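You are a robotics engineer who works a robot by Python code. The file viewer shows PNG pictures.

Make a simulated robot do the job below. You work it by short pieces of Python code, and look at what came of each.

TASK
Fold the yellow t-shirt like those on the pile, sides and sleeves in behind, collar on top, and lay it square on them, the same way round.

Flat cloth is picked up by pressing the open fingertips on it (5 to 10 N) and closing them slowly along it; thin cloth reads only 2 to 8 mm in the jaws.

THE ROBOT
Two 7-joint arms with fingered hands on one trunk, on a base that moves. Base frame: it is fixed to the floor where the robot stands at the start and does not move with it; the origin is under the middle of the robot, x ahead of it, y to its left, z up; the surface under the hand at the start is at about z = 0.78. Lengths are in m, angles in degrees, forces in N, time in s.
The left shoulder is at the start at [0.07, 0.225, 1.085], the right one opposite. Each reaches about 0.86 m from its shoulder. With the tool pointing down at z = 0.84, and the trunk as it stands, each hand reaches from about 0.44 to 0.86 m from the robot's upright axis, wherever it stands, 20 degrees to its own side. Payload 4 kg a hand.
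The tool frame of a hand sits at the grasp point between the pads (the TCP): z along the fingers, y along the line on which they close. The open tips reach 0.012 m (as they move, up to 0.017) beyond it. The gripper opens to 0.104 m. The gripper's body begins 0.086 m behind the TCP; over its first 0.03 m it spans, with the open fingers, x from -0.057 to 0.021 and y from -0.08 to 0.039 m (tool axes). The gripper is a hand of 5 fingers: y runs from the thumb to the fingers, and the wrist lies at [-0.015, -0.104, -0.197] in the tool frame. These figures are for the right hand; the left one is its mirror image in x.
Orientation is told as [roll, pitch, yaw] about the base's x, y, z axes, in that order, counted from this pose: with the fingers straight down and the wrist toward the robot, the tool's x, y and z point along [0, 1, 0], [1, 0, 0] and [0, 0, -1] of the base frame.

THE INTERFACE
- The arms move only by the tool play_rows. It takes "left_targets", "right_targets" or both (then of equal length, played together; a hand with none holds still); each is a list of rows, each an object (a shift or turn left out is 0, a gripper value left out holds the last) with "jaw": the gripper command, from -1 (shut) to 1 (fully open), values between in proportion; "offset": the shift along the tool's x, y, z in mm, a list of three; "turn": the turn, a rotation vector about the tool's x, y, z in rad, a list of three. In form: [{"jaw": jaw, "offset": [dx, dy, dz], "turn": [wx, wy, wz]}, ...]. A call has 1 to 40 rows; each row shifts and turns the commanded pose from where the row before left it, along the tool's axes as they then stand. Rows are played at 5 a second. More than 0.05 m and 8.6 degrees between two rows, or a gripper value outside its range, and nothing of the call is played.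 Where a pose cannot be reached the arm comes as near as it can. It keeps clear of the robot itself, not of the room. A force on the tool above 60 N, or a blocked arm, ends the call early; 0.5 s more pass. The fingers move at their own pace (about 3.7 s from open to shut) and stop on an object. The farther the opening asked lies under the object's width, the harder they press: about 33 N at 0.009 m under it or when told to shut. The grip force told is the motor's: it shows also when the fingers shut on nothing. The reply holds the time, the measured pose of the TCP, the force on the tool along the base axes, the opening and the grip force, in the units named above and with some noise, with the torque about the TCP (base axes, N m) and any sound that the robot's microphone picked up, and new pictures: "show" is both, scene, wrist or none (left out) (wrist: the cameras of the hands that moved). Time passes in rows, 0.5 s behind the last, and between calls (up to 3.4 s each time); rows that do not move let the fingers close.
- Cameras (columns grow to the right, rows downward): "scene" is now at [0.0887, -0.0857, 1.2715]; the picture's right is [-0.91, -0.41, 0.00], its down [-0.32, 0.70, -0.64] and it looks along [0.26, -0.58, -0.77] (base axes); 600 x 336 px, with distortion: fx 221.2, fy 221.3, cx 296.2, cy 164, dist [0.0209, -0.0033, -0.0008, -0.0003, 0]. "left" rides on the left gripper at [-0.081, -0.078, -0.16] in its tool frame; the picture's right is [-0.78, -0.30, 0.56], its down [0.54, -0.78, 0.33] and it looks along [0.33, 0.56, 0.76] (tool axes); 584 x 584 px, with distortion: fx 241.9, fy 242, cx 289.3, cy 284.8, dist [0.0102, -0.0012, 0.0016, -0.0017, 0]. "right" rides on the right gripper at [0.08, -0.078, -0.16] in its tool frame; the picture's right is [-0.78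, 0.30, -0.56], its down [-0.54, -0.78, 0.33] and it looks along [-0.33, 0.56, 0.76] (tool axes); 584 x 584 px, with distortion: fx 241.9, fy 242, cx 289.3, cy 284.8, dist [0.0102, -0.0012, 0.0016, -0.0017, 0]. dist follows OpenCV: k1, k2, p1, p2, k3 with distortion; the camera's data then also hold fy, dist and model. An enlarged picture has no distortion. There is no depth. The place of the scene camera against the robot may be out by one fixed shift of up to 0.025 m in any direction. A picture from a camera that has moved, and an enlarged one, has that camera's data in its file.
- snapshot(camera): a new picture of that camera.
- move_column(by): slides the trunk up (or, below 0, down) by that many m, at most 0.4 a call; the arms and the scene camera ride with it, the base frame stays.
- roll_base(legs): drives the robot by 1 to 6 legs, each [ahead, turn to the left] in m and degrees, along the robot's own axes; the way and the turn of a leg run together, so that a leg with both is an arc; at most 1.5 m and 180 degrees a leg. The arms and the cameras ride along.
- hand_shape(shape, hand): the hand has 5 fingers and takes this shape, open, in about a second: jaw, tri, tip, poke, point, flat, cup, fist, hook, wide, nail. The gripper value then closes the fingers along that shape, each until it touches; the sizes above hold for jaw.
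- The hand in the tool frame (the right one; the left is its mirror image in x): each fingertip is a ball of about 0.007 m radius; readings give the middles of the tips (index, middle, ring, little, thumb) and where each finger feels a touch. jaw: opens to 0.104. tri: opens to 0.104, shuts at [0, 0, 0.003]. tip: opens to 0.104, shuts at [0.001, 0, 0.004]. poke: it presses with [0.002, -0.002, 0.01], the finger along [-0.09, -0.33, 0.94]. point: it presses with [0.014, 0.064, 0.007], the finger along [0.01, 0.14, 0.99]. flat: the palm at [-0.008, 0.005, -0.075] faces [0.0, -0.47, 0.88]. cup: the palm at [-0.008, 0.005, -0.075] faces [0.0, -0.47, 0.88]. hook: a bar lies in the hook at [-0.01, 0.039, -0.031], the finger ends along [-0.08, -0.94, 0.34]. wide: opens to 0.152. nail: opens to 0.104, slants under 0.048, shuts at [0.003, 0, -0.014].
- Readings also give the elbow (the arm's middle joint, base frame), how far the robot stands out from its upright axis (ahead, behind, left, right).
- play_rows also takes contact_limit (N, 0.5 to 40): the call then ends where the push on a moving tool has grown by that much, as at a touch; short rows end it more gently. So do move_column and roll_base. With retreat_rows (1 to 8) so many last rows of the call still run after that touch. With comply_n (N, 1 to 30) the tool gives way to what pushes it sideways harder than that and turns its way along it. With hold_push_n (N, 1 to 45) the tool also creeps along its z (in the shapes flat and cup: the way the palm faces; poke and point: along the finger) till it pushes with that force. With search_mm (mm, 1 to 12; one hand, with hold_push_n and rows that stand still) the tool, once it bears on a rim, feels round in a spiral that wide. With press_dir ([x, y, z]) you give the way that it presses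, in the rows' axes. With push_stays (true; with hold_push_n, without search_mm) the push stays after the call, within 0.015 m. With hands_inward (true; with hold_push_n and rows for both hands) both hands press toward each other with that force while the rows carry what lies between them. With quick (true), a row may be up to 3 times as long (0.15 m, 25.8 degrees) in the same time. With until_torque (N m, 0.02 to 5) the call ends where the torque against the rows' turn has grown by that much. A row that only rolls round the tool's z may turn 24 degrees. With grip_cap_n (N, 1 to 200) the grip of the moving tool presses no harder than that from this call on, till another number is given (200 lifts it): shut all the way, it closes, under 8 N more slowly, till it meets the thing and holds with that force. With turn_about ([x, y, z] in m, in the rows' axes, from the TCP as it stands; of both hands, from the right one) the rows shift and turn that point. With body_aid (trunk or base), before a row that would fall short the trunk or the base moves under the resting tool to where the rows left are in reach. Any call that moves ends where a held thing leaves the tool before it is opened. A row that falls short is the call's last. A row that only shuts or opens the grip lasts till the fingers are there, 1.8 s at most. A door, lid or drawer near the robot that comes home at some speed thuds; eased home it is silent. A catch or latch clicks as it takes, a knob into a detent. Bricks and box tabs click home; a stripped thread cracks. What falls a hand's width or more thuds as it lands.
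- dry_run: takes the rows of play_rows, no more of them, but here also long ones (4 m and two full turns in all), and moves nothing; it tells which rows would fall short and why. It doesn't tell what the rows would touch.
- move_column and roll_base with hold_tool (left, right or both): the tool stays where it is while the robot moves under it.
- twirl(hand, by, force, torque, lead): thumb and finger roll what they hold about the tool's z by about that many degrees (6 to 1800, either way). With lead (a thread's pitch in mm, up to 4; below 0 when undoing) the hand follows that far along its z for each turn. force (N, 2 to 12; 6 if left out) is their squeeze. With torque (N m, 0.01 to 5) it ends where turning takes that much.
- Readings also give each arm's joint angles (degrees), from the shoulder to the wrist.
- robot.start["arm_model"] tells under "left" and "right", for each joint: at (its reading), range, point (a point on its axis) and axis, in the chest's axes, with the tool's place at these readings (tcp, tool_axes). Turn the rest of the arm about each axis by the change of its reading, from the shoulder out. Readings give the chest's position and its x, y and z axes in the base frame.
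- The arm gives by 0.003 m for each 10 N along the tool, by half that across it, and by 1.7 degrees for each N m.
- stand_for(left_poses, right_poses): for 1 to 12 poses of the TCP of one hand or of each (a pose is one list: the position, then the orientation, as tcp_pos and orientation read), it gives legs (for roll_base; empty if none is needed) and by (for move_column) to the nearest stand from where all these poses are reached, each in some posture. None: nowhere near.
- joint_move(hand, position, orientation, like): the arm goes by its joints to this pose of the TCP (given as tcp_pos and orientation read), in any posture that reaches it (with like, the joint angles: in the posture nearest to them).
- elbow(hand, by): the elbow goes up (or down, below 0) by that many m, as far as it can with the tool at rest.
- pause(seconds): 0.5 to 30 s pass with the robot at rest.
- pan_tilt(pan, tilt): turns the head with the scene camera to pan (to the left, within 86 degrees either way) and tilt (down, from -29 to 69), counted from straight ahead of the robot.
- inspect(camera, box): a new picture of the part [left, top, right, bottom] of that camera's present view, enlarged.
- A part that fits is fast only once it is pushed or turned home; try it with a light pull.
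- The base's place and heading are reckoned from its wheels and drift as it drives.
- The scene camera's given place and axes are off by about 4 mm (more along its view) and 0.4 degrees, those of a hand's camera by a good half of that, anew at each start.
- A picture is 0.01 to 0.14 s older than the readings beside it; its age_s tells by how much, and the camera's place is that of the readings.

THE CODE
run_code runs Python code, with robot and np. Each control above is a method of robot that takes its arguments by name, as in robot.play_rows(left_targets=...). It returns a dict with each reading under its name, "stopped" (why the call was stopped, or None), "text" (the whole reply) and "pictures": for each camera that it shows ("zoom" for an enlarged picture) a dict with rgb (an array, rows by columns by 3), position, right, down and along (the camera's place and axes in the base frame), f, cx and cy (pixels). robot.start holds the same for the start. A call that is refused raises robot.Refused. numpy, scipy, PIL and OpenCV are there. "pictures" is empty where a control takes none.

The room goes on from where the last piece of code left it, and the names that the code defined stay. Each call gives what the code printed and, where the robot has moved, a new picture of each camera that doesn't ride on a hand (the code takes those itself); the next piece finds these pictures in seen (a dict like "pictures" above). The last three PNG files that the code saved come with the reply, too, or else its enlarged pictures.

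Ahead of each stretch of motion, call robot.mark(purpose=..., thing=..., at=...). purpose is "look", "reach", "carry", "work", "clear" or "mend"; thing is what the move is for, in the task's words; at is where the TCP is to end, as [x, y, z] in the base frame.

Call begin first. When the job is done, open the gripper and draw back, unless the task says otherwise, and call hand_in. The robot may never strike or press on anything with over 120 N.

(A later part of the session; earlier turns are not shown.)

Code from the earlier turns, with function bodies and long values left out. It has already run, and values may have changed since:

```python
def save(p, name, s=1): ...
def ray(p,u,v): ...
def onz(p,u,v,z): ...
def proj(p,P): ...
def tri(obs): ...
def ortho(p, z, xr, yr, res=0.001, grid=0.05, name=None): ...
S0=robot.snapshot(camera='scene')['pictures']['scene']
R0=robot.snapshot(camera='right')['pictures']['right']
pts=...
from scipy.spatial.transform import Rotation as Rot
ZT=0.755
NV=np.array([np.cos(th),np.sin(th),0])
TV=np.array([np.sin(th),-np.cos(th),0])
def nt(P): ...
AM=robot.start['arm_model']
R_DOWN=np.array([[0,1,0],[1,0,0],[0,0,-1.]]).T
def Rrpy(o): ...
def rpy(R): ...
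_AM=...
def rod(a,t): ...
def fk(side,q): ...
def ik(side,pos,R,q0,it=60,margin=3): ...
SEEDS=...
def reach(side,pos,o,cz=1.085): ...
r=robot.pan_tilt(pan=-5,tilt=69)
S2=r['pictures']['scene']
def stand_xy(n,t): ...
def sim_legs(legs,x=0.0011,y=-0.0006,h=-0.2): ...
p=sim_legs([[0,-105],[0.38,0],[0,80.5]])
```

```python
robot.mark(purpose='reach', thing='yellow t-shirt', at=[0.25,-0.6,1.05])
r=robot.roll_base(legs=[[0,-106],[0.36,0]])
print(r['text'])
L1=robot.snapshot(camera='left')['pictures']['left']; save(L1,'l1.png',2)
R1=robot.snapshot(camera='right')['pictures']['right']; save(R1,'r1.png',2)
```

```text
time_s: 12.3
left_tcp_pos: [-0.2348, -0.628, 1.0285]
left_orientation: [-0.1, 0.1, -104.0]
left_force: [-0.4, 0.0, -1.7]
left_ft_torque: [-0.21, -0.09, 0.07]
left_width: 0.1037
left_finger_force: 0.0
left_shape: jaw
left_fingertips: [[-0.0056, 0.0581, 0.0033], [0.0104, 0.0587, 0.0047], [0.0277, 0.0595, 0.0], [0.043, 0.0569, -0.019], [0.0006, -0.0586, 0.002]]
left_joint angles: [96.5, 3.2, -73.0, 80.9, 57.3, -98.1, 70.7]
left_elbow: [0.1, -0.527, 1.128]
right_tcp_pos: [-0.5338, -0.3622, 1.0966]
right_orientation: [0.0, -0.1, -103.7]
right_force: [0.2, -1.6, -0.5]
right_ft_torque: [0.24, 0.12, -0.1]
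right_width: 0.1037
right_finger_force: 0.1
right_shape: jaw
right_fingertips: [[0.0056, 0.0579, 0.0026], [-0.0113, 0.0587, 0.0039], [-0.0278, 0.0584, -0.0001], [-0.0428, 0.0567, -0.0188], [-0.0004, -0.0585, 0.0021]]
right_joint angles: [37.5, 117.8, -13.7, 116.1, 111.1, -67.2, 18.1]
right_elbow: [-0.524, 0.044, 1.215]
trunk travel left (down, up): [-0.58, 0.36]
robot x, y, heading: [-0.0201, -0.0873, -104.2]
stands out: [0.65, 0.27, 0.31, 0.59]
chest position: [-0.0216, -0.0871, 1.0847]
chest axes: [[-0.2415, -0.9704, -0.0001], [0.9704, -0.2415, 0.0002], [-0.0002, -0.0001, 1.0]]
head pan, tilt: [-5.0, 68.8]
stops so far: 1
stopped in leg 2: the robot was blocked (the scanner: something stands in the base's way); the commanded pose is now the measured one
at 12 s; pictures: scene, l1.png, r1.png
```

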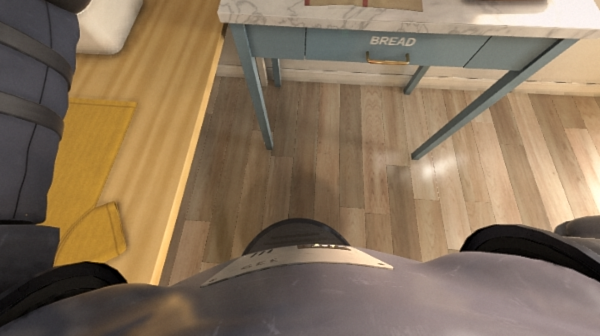

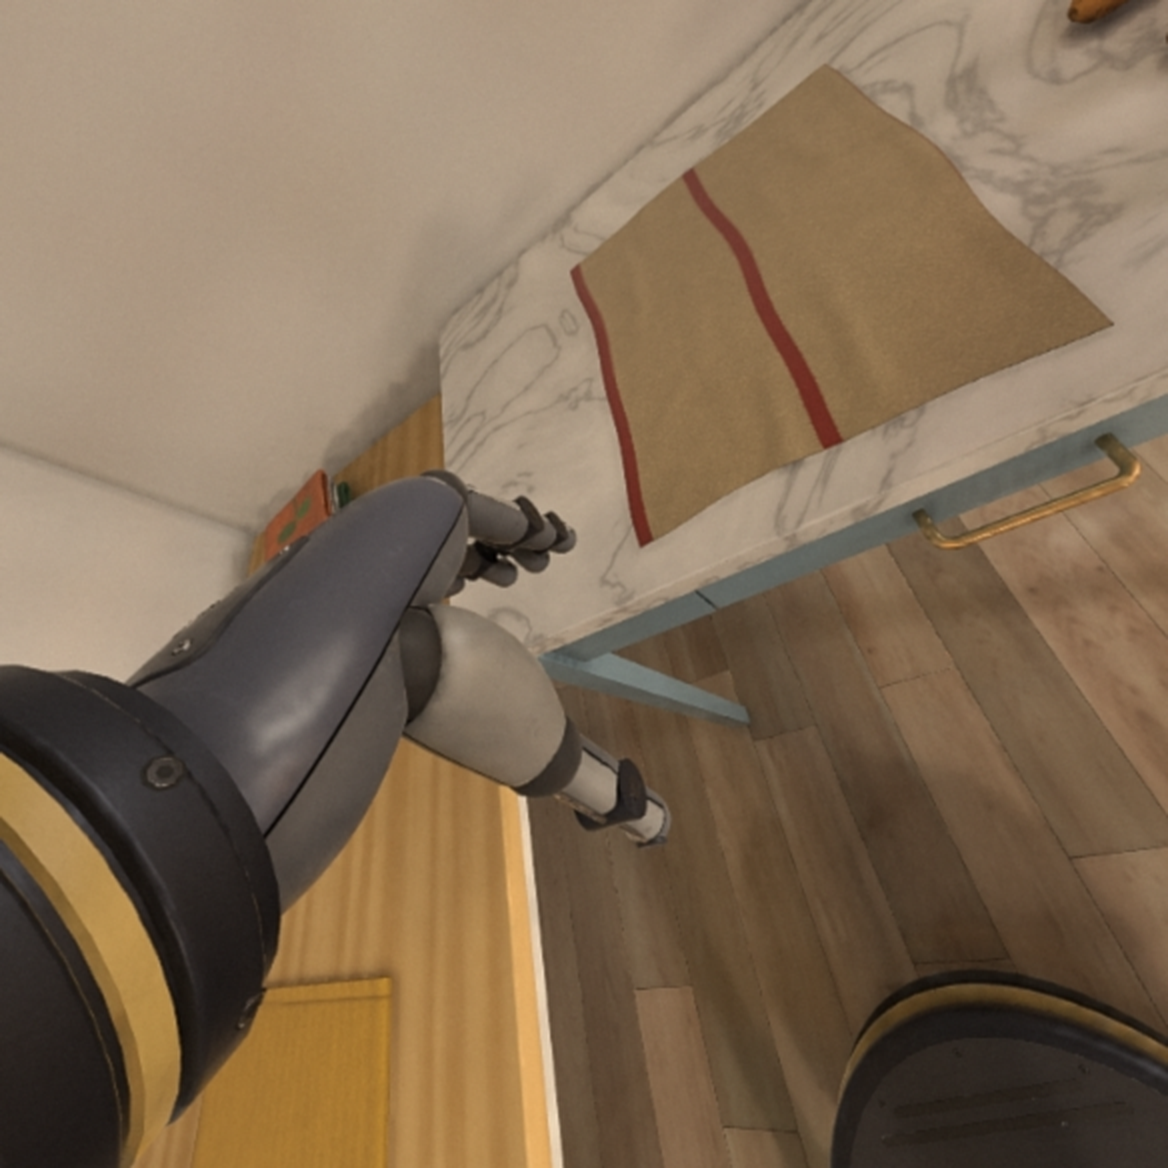

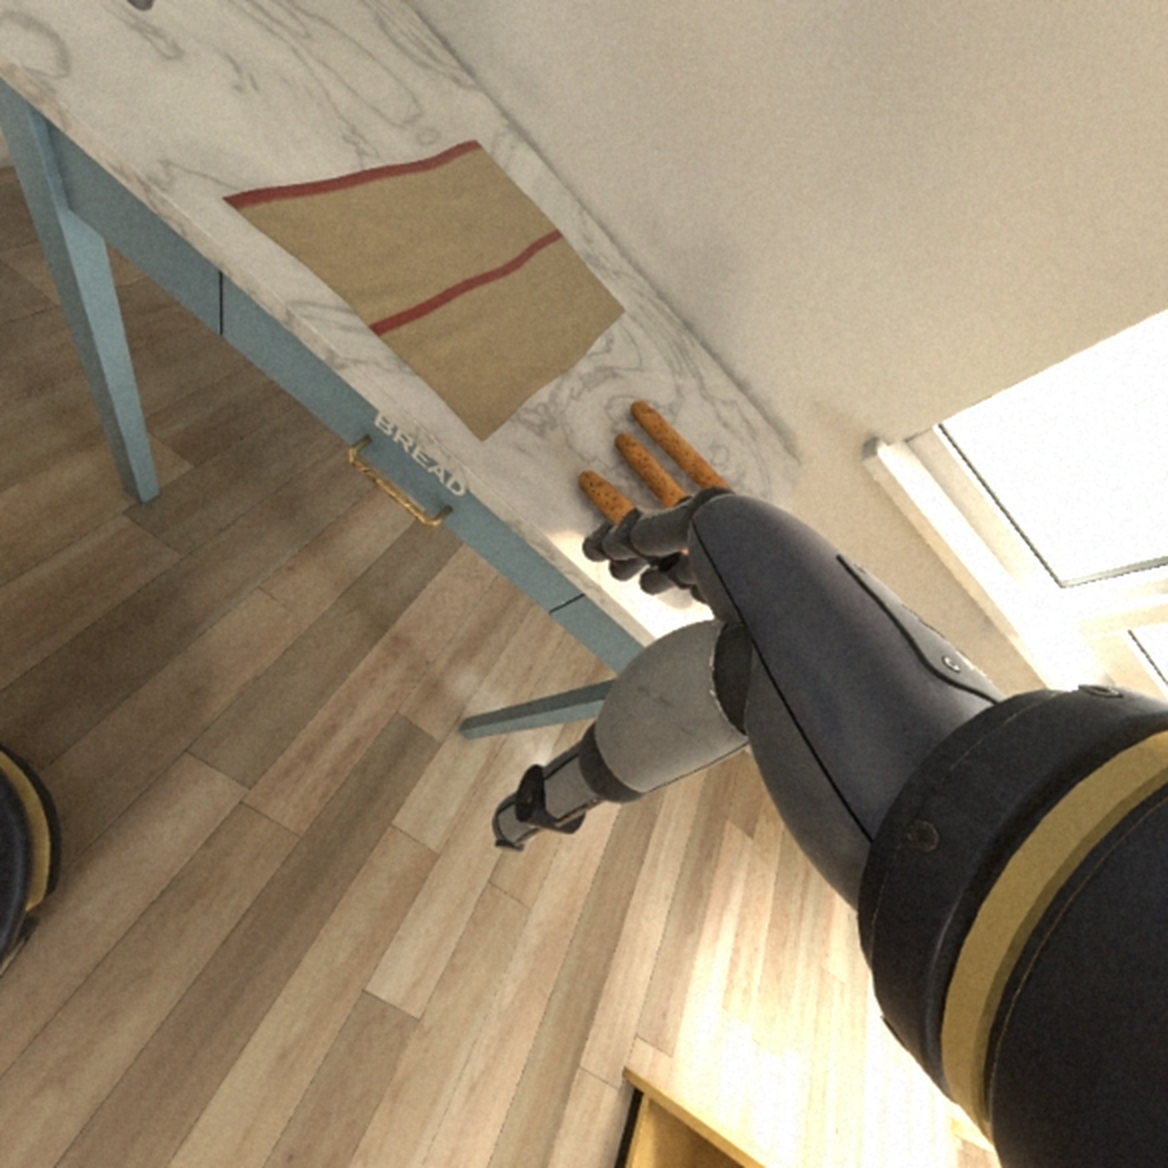

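```python
S3=robot.snapshot(camera='scene')['pictures']['scene']; save(S3,'s3.png',2)
print('base',nt(np.array([-0.0201,-0.0873,0])))
print('leg foot',nt(onz(S3,270,148,0)),nt(onz(S3,414,159,0)), nt(onz(L1,748/2,724/2,0)))
print('towel corner',[nt(x) if i==0 else x for i,x in enumerate(tri([(L1,641/2,546/2),(R1,225/2,198/2)]))])
print('towel corner',[nt(x) if i==0 else x for i,x in enumerate(tri([(L1,1114/2,323/2),(R1,483/2,441/2)]))])
print('towel corner',[nt(x) if i==0 else x for i,x in enumerate(tri([(L1,829/2,64/2),(R1,625/2,311/2)]))])
print('marble corner',nt(onz(S3,218,12,0.85)),nt(onz(L1,440/2,343/2,0.85)))
print('table edge',nt(onz(S3,160,280,ZT)),nt(onz(S3,222,40,ZT)),nt(onz(L1,530/2,1100/2,ZT)),nt(onz(L1,512/2,810/2,ZT)))
print('hem near',nt(onz(S3,136,102,ZT)),nt(onz(L1,389/2,979/2,ZT)), nt(tri([(L1,389/2-.25,979/2-.25),(R0,528/2-.25,1078/2-.25)])[0]))
print('pile corner',[nt(x) if i==0 else x for i,x in enumerate(tri([(L1,322/2,470/2),(S0,841/2,77/2)]))])
r=robot.inspect(camera='left',box=[105,215,195,305]); Z1=r['pictures']['zoom']; save(Z1,'z1.png')
```

```text
base [0.018 0.088 0.   ]
leg foot [0.253 0.773 0.   ] [-0.626  0.786  0.   ] [0.253 0.783 0.   ]
towel corner [array([0.079, 0.809, 0.86 ]), [0.00092831182462698, 0.0009283118246270071]]
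towel corner [array([-0.222,  0.81 ,  0.866]), [0.000355523597607027, 0.00035552359760693345]]
towel corner [array([-0.219,  1.194,  0.871]), [0.0007263197371944726, 0.0007263197371947637]]
marble corner [0.289 0.751 0.85 ] [0.323 1.308 0.85 ]
table edge [0.292 0.123 0.755] [0.313 0.766 0.755] [0.33  0.431 0.755] [0.328 0.646 0.755]
hem near [0.488 0.524 0.755] [0.515 0.512 0.755] [0.465 0.522 0.796]
pile corner [array([0.571, 1.186, 0.864]), [0.009320798428931293, 0.009320798428931267]]
at 12 s; pictures: s3.png, z1.png
```

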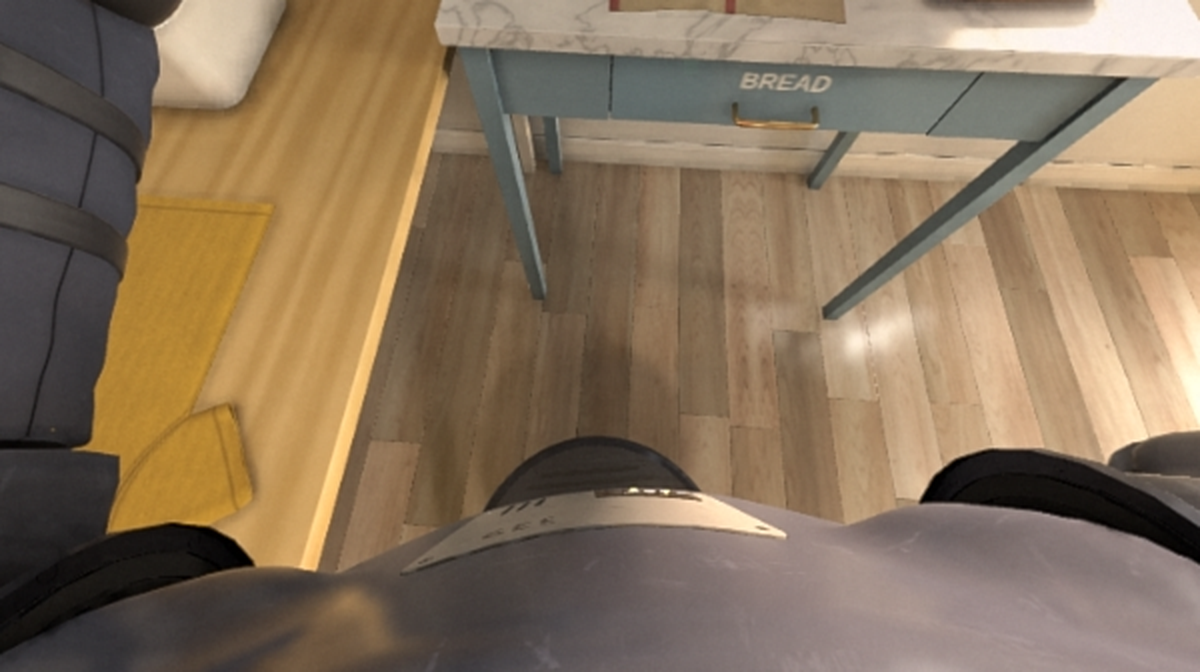

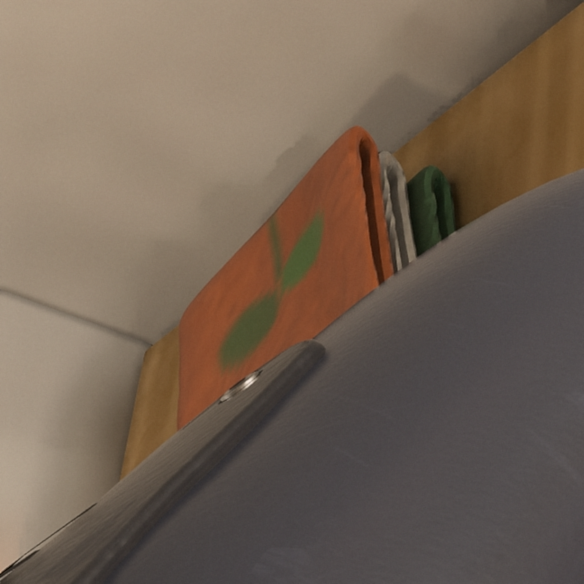

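```python
robot.mark(purpose='reach', thing='yellow t-shirt', at=[0.25,-0.6,1.05])
r=robot.roll_base(legs=[[0,-11],[0.27,0],[0,50]])
print(r['text'])
L2=robot.snapshot(camera='left')['pictures']['left']; save(L2,'l1.png',2)
R2=robot.snapshot(camera='right')['pictures']['right']; save(R2,'r1.png',2)
S4=robot.snapshot(camera='scene')['pictures']['scene']
```

```text
time_s: 17.4
left_tcp_pos: [0.0327, -0.8901, 1.0281]
left_orientation: [0.0, 0.1, -65.9]
left_force: [-0.3, 0.9, -0.1]
left_ft_torque: [0.11, -0.12, 0.03]
left_width: 0.1037
left_finger_force: 0.0
left_shape: jaw
left_fingertips: [[-0.0056, 0.0581, 0.0033], [0.0104, 0.0587, 0.0047], [0.0277, 0.0595, 0.0], [0.043, 0.0569, -0.019], [0.0006, -0.0586, 0.002]]
left_joint angles: [96.4, 3.2, -72.9, 80.8, 57.2, -98.1, 70.6]
left_elbow: [0.234, -0.604, 1.128]
right_tcp_pos: [-0.3671, -0.8652, 1.0967]
right_orientation: [0.0, -0.1, -65.6]
right_force: [0.3, -2.2, -0.9]
right_ft_torque: [0.37, -0.01, -0.01]
right_width: 0.1037
right_finger_force: 0.2
right_shape: jaw
right_fingertips: [[0.0056, 0.0579, 0.0026], [-0.0113, 0.0587, 0.0039], [-0.0278, 0.0584, -0.0001], [-0.0428, 0.0567, -0.0188], [-0.0004, -0.0585, 0.0021]]
right_joint angles: [37.7, 117.7, -13.7, 116.1, 111.1, -67.3, 18.1]
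right_elbow: [-0.609, -0.539, 1.215]
trunk travel left (down, up): [-0.58, 0.36]
robot x, y, heading: [-0.133, -0.331, -65.9]
stands out: [0.65, 0.27, 0.31, 0.59]
chest position: [-0.1335, -0.3327, 1.0847]
chest axes: [[0.4091, -0.9125, -0.0001], [0.9125, 0.4091, 0.0006], [-0.0005, -0.0003, 1.0]]
head pan, tilt: [-5.0, 68.8]
stops so far: 1
at 17 s; pictures: scene, l1.png, r1.png
```

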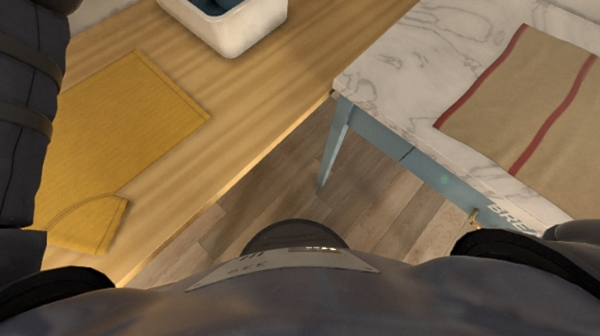

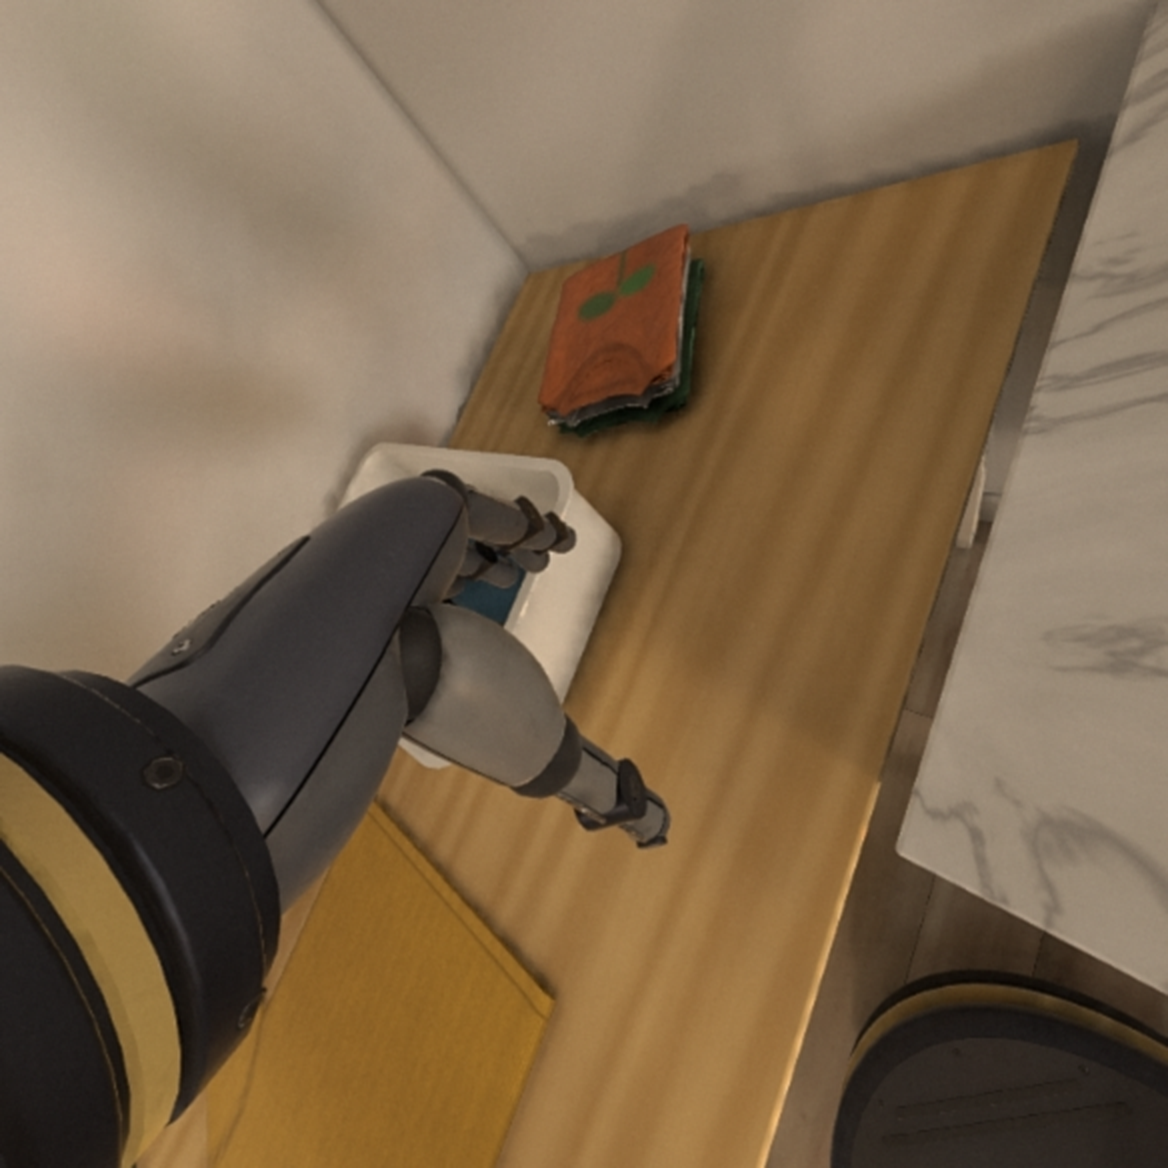

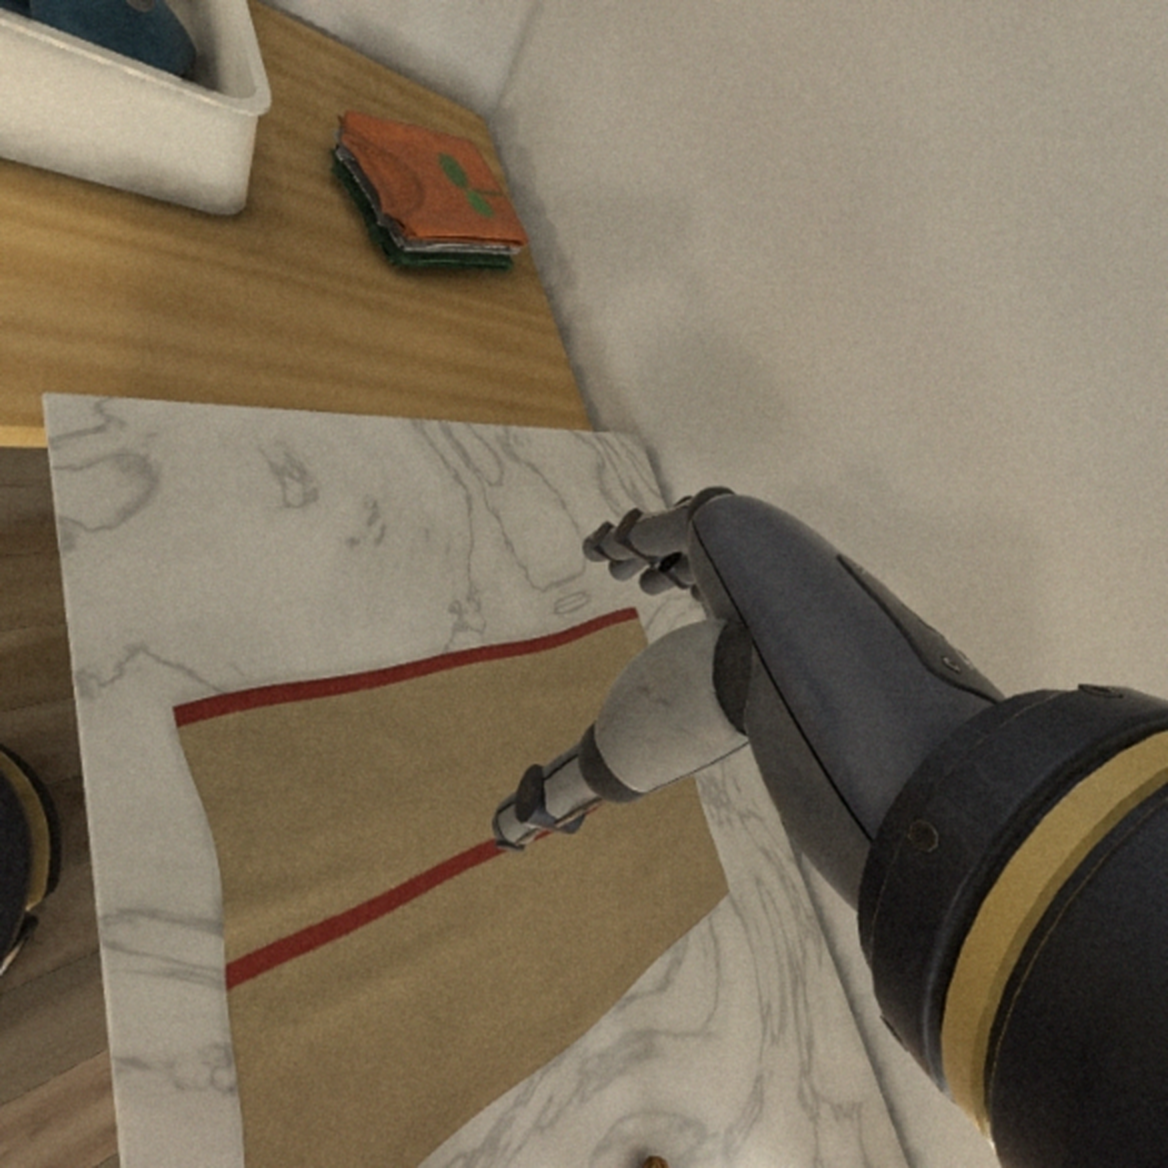

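```python
r=robot.inspect(camera='left',box=[250,105,370,225]); ZL=r['pictures']['zoom']; save(ZL,'z1.png',2)
r=robot.inspect(camera='right',box=[155,35,275,155]); ZR=r['pictures']['zoom']; save(ZR,'z2.png',2)
def T2(a,pa,b,pb,s=2):
    X,e=tri([(a,(pa[0]+.5)/s-.5,(pa[1]+.5)/s-.5),(b,(pb[0]+.5)/s-.5,(pb[1]+.5)/s-.5)]); return X,e[0]
for k,(a,b) in {'table corner':((528,273),(487,121)),'marble corner':((897,851),(43,393))}.items():
    X,e=T2(L2,a,R2,b); print(k,nt(X),round(e,4))
```

```text
table corner [0.978 1.313 0.784] 0.0023
marble corner [0.296 0.765 0.855] 0.0006
at 17 s; pictures: z1.png, z2.png
```

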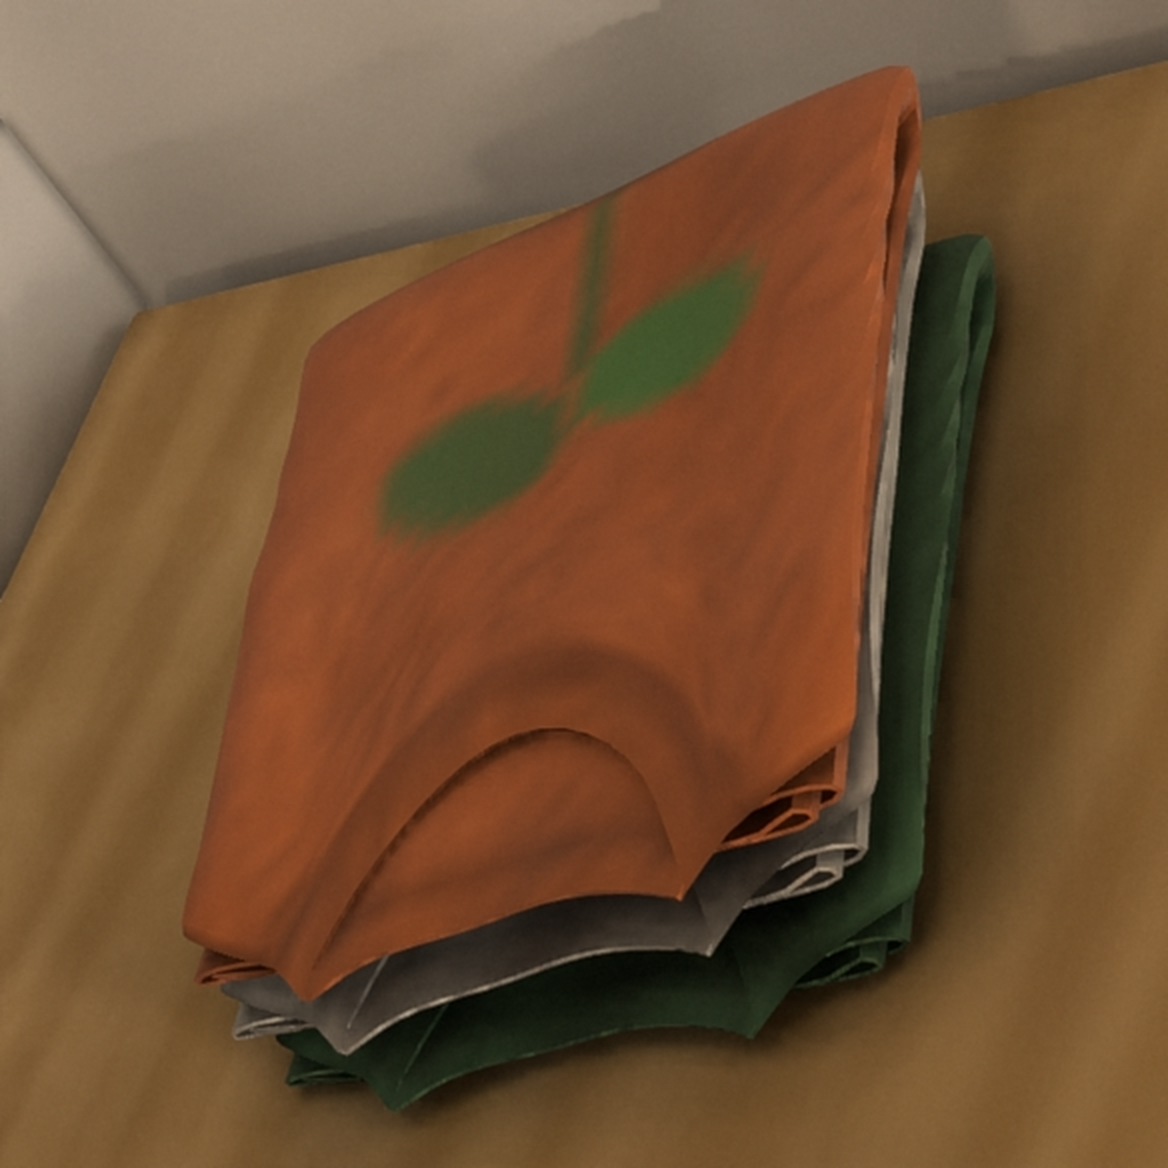

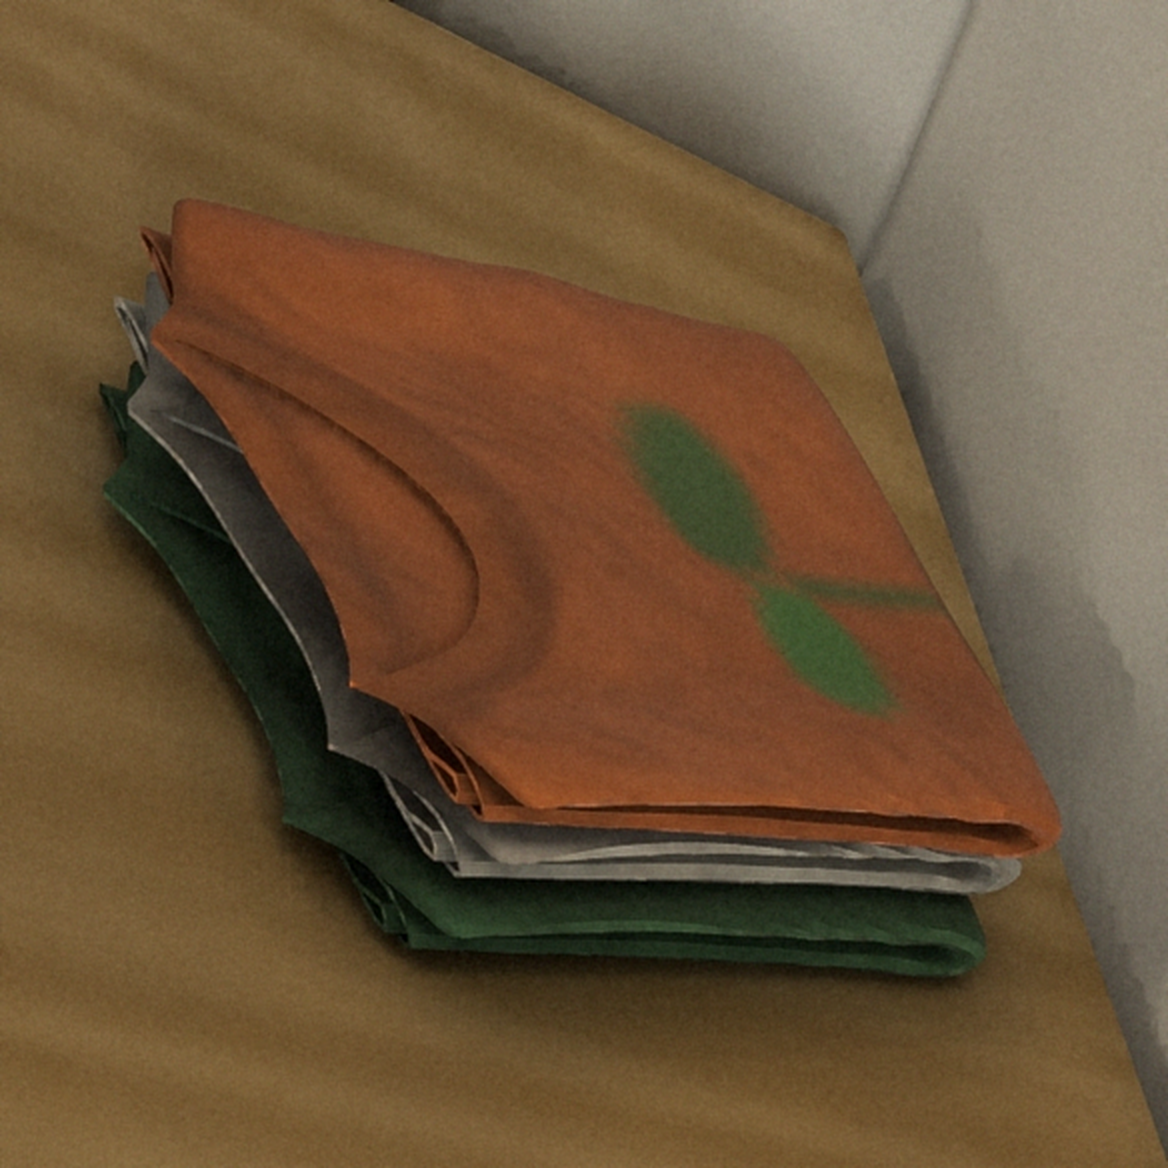

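```python
PP={}
for k,(a,b) in {'neck near':((682,899),(351,686)),'neck far':((307,1001),(152,341)),'sh near':((852,728),(530,808)),'sh far':((185,932),(178,203)),'fold near':((908,70),(1058,815)),'fold far':((312,348),(778,340)),'print':((575,400),(768,580)),'green neck near':((752,1037),(284,822)),'green neck far':((397,1110),(104,491)),'green corner':((908,940),(412,947)),'table corner':((135,316),(845,233))}.items():
    X,e=T2(ZL,a,ZR,b); PP[k]=X; print(k,nt(X),np.round(X,3),round(e,4))
print('width',np.linalg.norm(PP['sh near']-PP['sh far']),np.linalg.norm(PP['fold near']-PP['fold far']),'neck',np.linalg.norm(PP['neck near']-PP['neck far']))
m1=(PP['neck near']+PP['neck far'])/2; m2=(PP['fold near']+PP['fold far'])/2; d=m1-m2
print('len',np.linalg.norm(d),'dir',np.degrees(np.arctan2(d[1],d[0])))
X,e=T2(L2,(566,465),R2,(268,108)); print('tub rim',nt(X),e)
X,e=T2(L2,(620,548),R2,(240,212)); print('tub foot',nt(X),e)
ZT=0.78
ortho(ZL,0.84,(-0.1,0.35),(-1.55,-1.05),res=0.0005,grid=0.05,name='o1.png')
ortho(L2,ZT,(-0.4,0.7),(-1.7,-0.4),res=0.0012,grid=0.1,name='o2.png')
for k,(a,b) in pts.items():
    print(k, nt(onz(R0,b[0]/2-.25,b[1]/2-.25,ZT)))
```

```text
neck near [0.601 1.048 0.833] [ 0.108 -1.203  0.833] 0.0016
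neck far [0.697 1.02  0.833] [ 0.207 -1.218  0.833] 0.002
sh near [0.572 1.083 0.839] [ 0.067 -1.223  0.839] 0.0015
sh far [0.737 1.031 0.842] [ 0.239 -1.245  0.842] 0.0023
fold near [0.622 1.247 0.85 ] [ 0.044 -1.393  0.85 ] 0.0004
fold far [0.78  1.201 0.85 ] [ 0.207 -1.416  0.85 ] 0.0017
print [0.684 1.175 0.844] [ 0.13  -1.353  0.844] 0.0018
green neck near [0.604 1.042 0.79 ] [ 0.113 -1.199  0.79 ] 0.0016
green neck far [0.695 1.015 0.794] [ 0.207 -1.212  0.794] 0.0018
green corner [0.576 1.069 0.788] [ 0.076 -1.212  0.788] 0.0015
table corner [0.962 1.298 0.793] [ 0.332 -1.582  0.793] 0.0015
width 0.17330205787014893 0.16439058103189438 neck 0.09973835264705894
len 0.19773919217618552 dir 80.60938228785393
tub rim [0.586 0.928 0.904] 0.0026179002147884173
tub foot [0.59  0.904 0.784] 0.00428604805150247
hem near [0.467 0.535 0.78 ]
sleeve near out [0.369 0.197 0.78 ]
sleeve near in [0.423 0.286 0.78 ]
pit near [0.463 0.273 0.78 ]
neck far [0.682 0.084 0.78 ]
neck near [0.572 0.084 0.78 ]
sleeve far in [0.83  0.284 0.78 ]
table corner [0.962 0.006 0.78 ]
at 17 s; pictures: o1.png, o2.png
```

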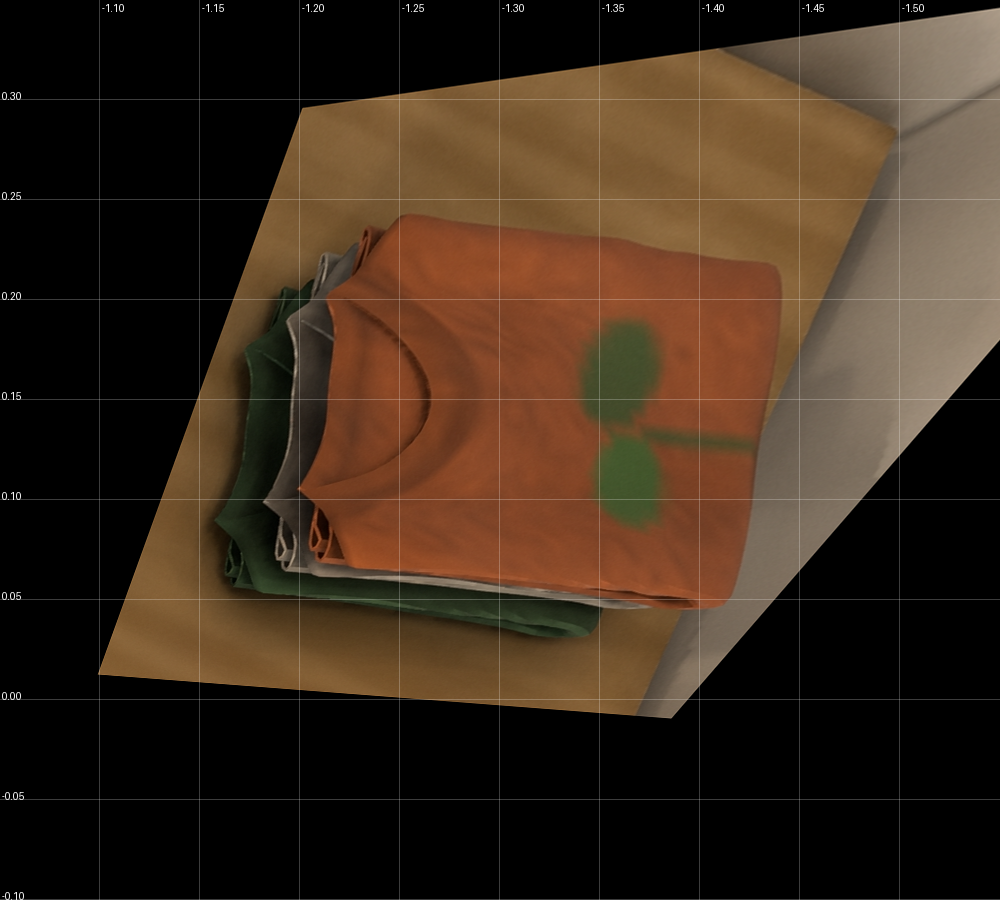

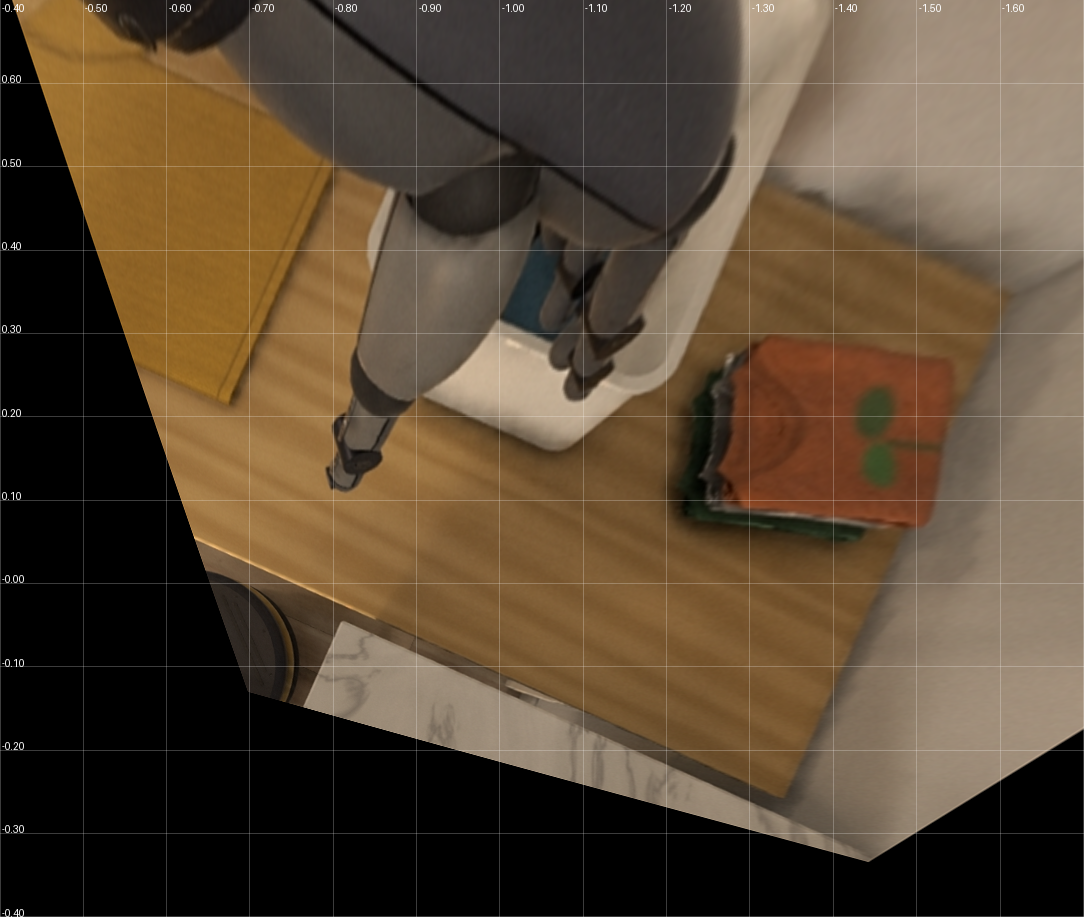

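```python
a=onz(L2,879/2,785/2,ZT); b=onz(L2,775/2,1140/2,ZT); c=onz(L2,1077/2,141/2,ZT)
d=a-b; print(np.degrees(np.arctan2(d[1],d[0]))+90, nt(a),nt(b),nt(c)); d=c-b; print(np.degrees(np.arctan2(d[1],d[0]))+90)
robot.mark(purpose='reach', thing='yellow t-shirt', at=[0.25,-0.6,1.05])
r=robot.roll_base(legs=[[0,43]])
print(r['text'])
S5=r['pictures']['scene']
L3=robot.snapshot(camera='left')['pictures']['left']; save(L3,'l1.png',2)
R3=robot.snapshot(camera='right')['pictures']['right']; save(R3,'r1.png',2)
ST=r
```

```text
-23.517570849696142 [0.316 0.788 0.78 ] [0.312 0.569 0.78 ] [0.325 1.321 0.78 ]
-23.66396717923216
time_s: 20.3
left_tcp_pos: [0.3631, -0.6371, 1.0281]
left_orientation: [0.0, 0.1, -24.0]
left_force: [-1.0, -0.9, 0.3]
left_ft_torque: [0.25, -0.03, 0.15]
left_width: 0.1037
left_finger_force: 0.1
left_shape: jaw
left_fingertips: [[-0.0056, 0.0581, 0.0033], [0.0104, 0.0587, 0.0047], [0.0277, 0.0595, 0.0], [0.043, 0.0569, -0.019], [0.0006, -0.0586, 0.002]]
left_joint angles: [96.4, 3.1, -72.9, 80.7, 57.1, -98.1, 70.5]
left_elbow: [0.321, -0.289, 1.128]
right_tcp_pos: [0.0487, -0.8856, 1.0966]
right_orientation: [0.0, -0.1, -23.7]
right_force: [0.3, -0.7, -1.6]
right_ft_torque: [-0.05, -0.05, -0.03]
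right_width: 0.1037
right_finger_force: 0.0
right_shape: jaw
right_fingertips: [[0.0056, 0.0579, 0.0026], [-0.0113, 0.0587, 0.0039], [-0.0278, 0.0584, -0.0001], [-0.0428, 0.0567, -0.0188], [-0.0004, -0.0585, 0.0021]]
right_joint angles: [37.7, 117.7, -13.8, 116.0, 111.1, -67.3, 18.0]
right_elbow: [-0.349, -0.805, 1.215]
trunk travel left (down, up): [-0.58, 0.36]
robot x, y, heading: [-0.1327, -0.3341, -23.8]
stands out: [0.65, 0.27, 0.31, 0.59]
chest position: [-0.133, -0.333, 1.0847]
chest axes: [[0.9139, -0.4059, -0.0002], [0.4059, 0.9139, 0.0004], [0.0, -0.0004, 1.0]]
head pan, tilt: [-5.0, 68.8]
stops so far: 1
at 20 s; pictures: scene, l1.png, r1.png
```

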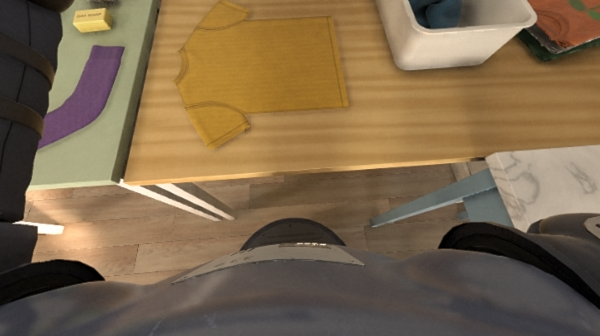

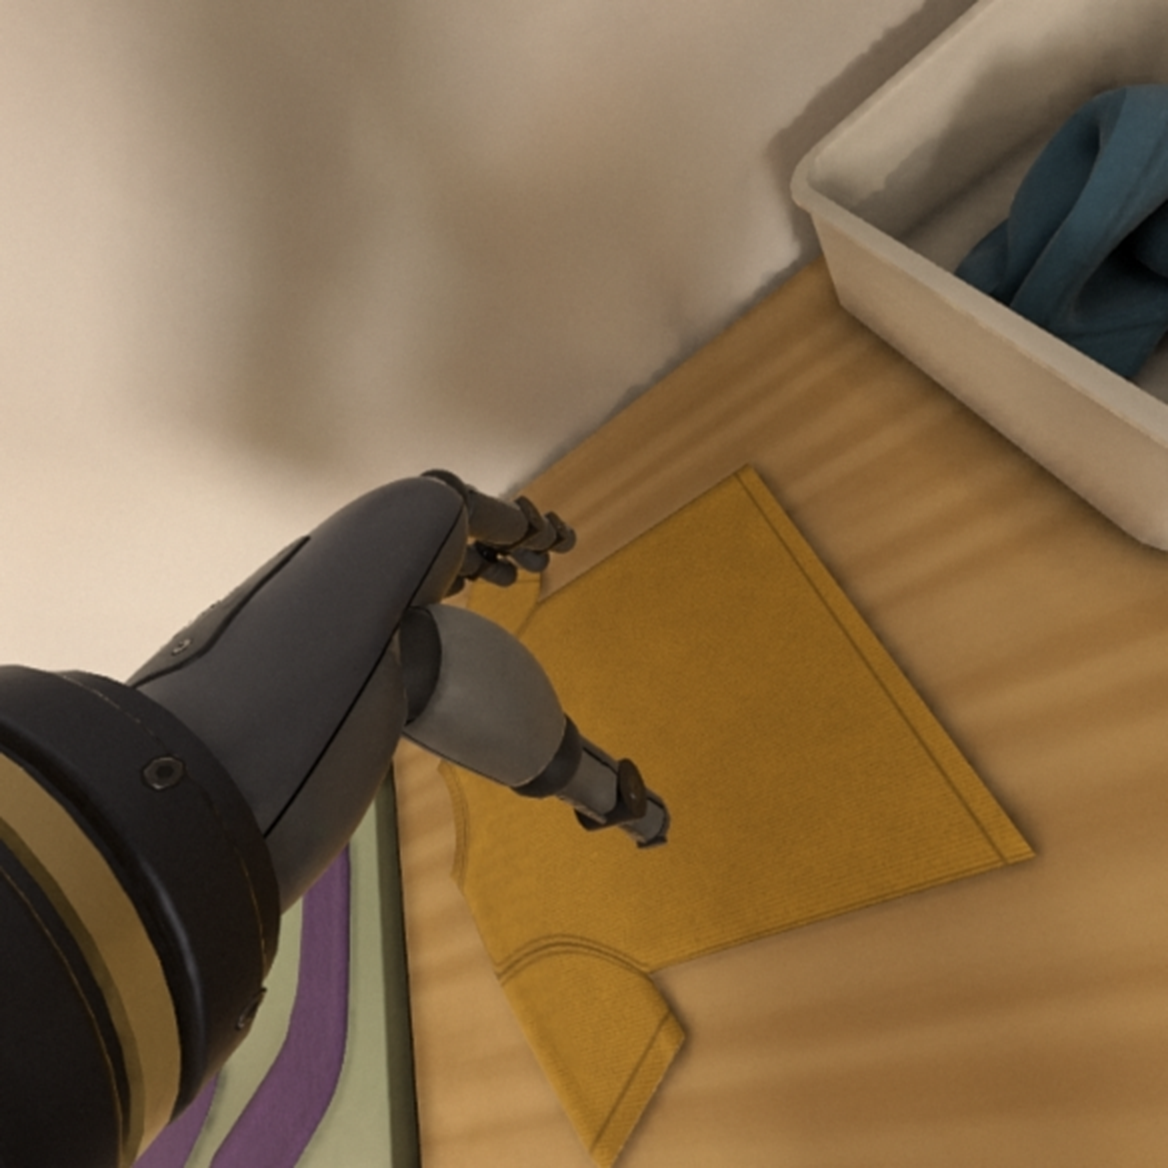

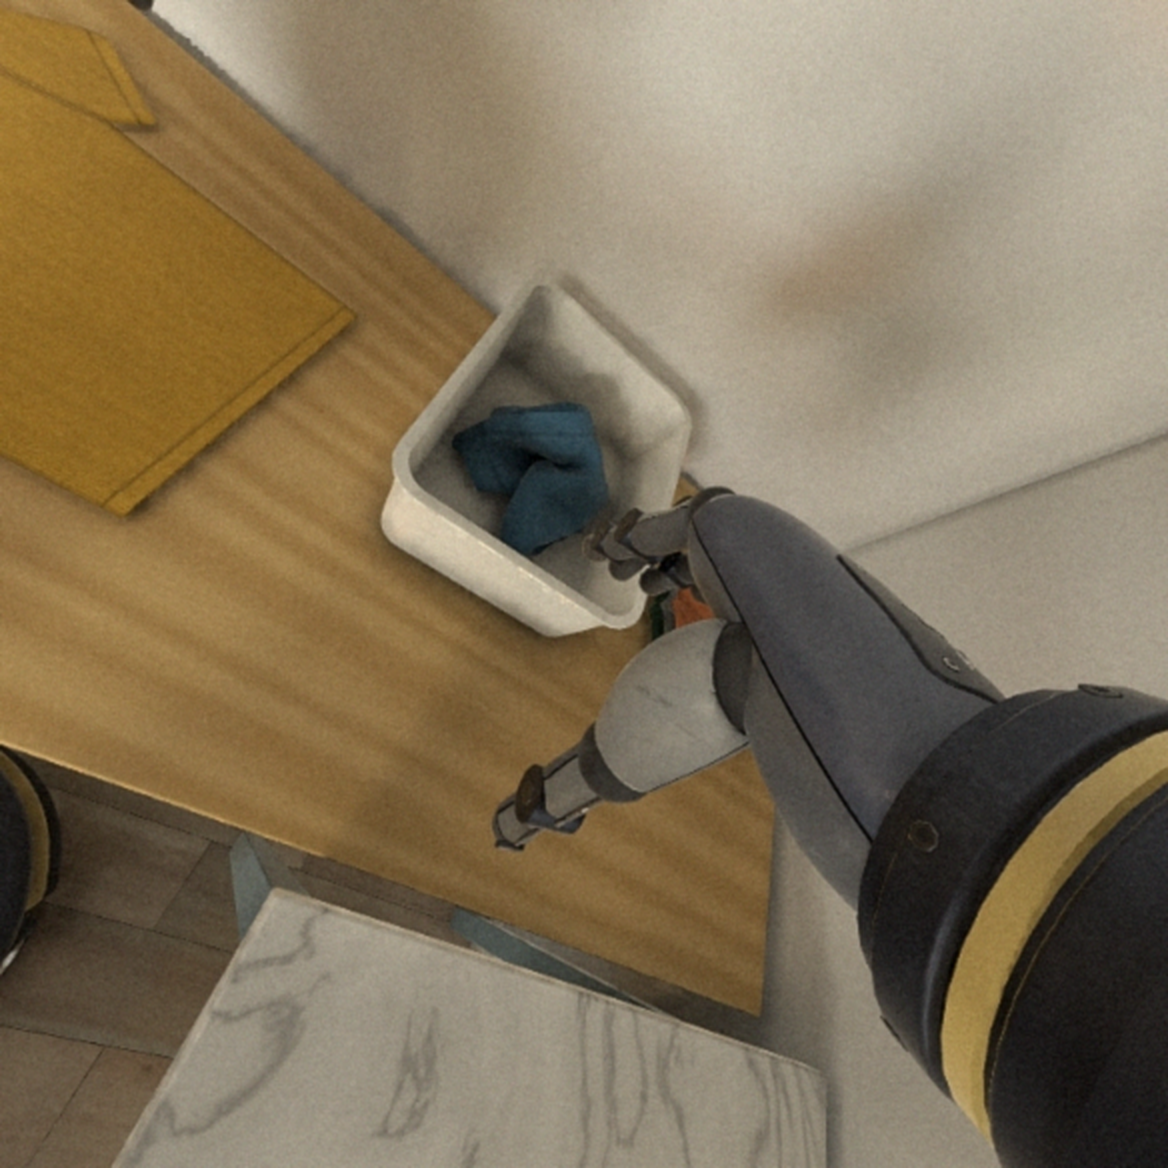

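```python
TH=-23.6; O=np.array([-0.133,-0.333,0]); RW=Rot.from_euler('z',TH,degrees=True).as_matrix()
def W(P): return RW.T@(np.array(P,float)-O)      # base -> table axes (ahead, left, up)
def B(P): return RW@np.array(P,float)+O
def RB(o): return RW@Rrpy(o)
def camW(p):
    q=dict(p); q['position']=W(p['position'])
    for k in ('right','down','along'): q[k]=RW.T@np.array(p[k])
    return q
np.set_printoptions(precision=4,suppress=True)
l3,r3,s5=camW(L3),camW(R3),camW(S5)
for k,(a,b) in {'hem near':((1034,855),(125,516)),'hem far':((749,463),(356,316)),'pit far':((538,604),(118,127))}.items():
    print(k,T2(l3,a,r3,b))
for k,a in {'hem near':(1034,855),'hem far':(749,463),'pit near':(649,972),'sl near in':(687,1038),'sh seam near':(497,975),'neck near':(452,880),'neck far':(439,764),'pit far':(538,604)}.items():
    print(k,onz(l3,a[0]/2-.25,a[1]/2-.25,0.782))
for k,a in {'hem near':(125,516),'hem far':(356,316),'pit far':(118,127),'sl far in':(158,126),'sl far out':(104,37)}.items():
    print(k,onz(r3,a[0]/2-.25,a[1]/2-.25,0.782))
ortho(l3,0.782,(0.25,0.95),(-0.4,0.4),res=0.0008,name='o1.png')
ortho(s5,0.782,(0.25,0.95),(-0.4,0.4),res=0.0008,name='o2.png')
for k,v in PP.items(): print(k,W(v))
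```

```text
hem near (array([ 0.4508, -0.1823,  0.7819]), 0.0012808450798183473)
hem far (array([ 0.7787, -0.1862,  0.7844]), 0.0032592582650978817)
pit far (array([0.8048, 0.0891, 0.7621]), 0.002261697186509888)
hem near [ 0.45   -0.1814  0.782 ]
hem far [ 0.7839 -0.1881  0.782 ]
pit near [0.4534 0.0812 0.782 ]
sl near in [0.4141 0.0675 0.782 ]
sh seam near [0.484  0.2297 0.782 ]
neck near [0.5688 0.2686 0.782 ]
neck far [0.6836 0.2649 0.782 ]
pit far [0.7887 0.0788 0.782 ]
hem near [ 0.4517 -0.1833  0.782 ]
hem far [ 0.777  -0.1845  0.782 ]
pit far [0.7867 0.07   0.782 ]
sl far in [0.8231 0.0599 0.782 ]
sl far out [0.8785 0.1507 0.782 ]
neck near [ 0.5692 -0.7005  0.8335]
neck far [ 0.6656 -0.6747  0.8328]
sh near [ 0.5394 -0.7357  0.8394]
sh far [ 0.7057 -0.687   0.8419]
fold near [ 0.5865 -0.9003  0.8503]
fold far [ 0.745  -0.8569  0.8501]
print [ 0.6499 -0.8295  0.844 ]
green neck near [ 0.5721 -0.6952  0.79  ]
green neck far [ 0.6637 -0.6696  0.7938]
green corner [ 0.5436 -0.7216  0.7879]
table corner [ 0.9258 -0.9582  0.7929]
at 20 s; pictures: o1.png, o2.png
```

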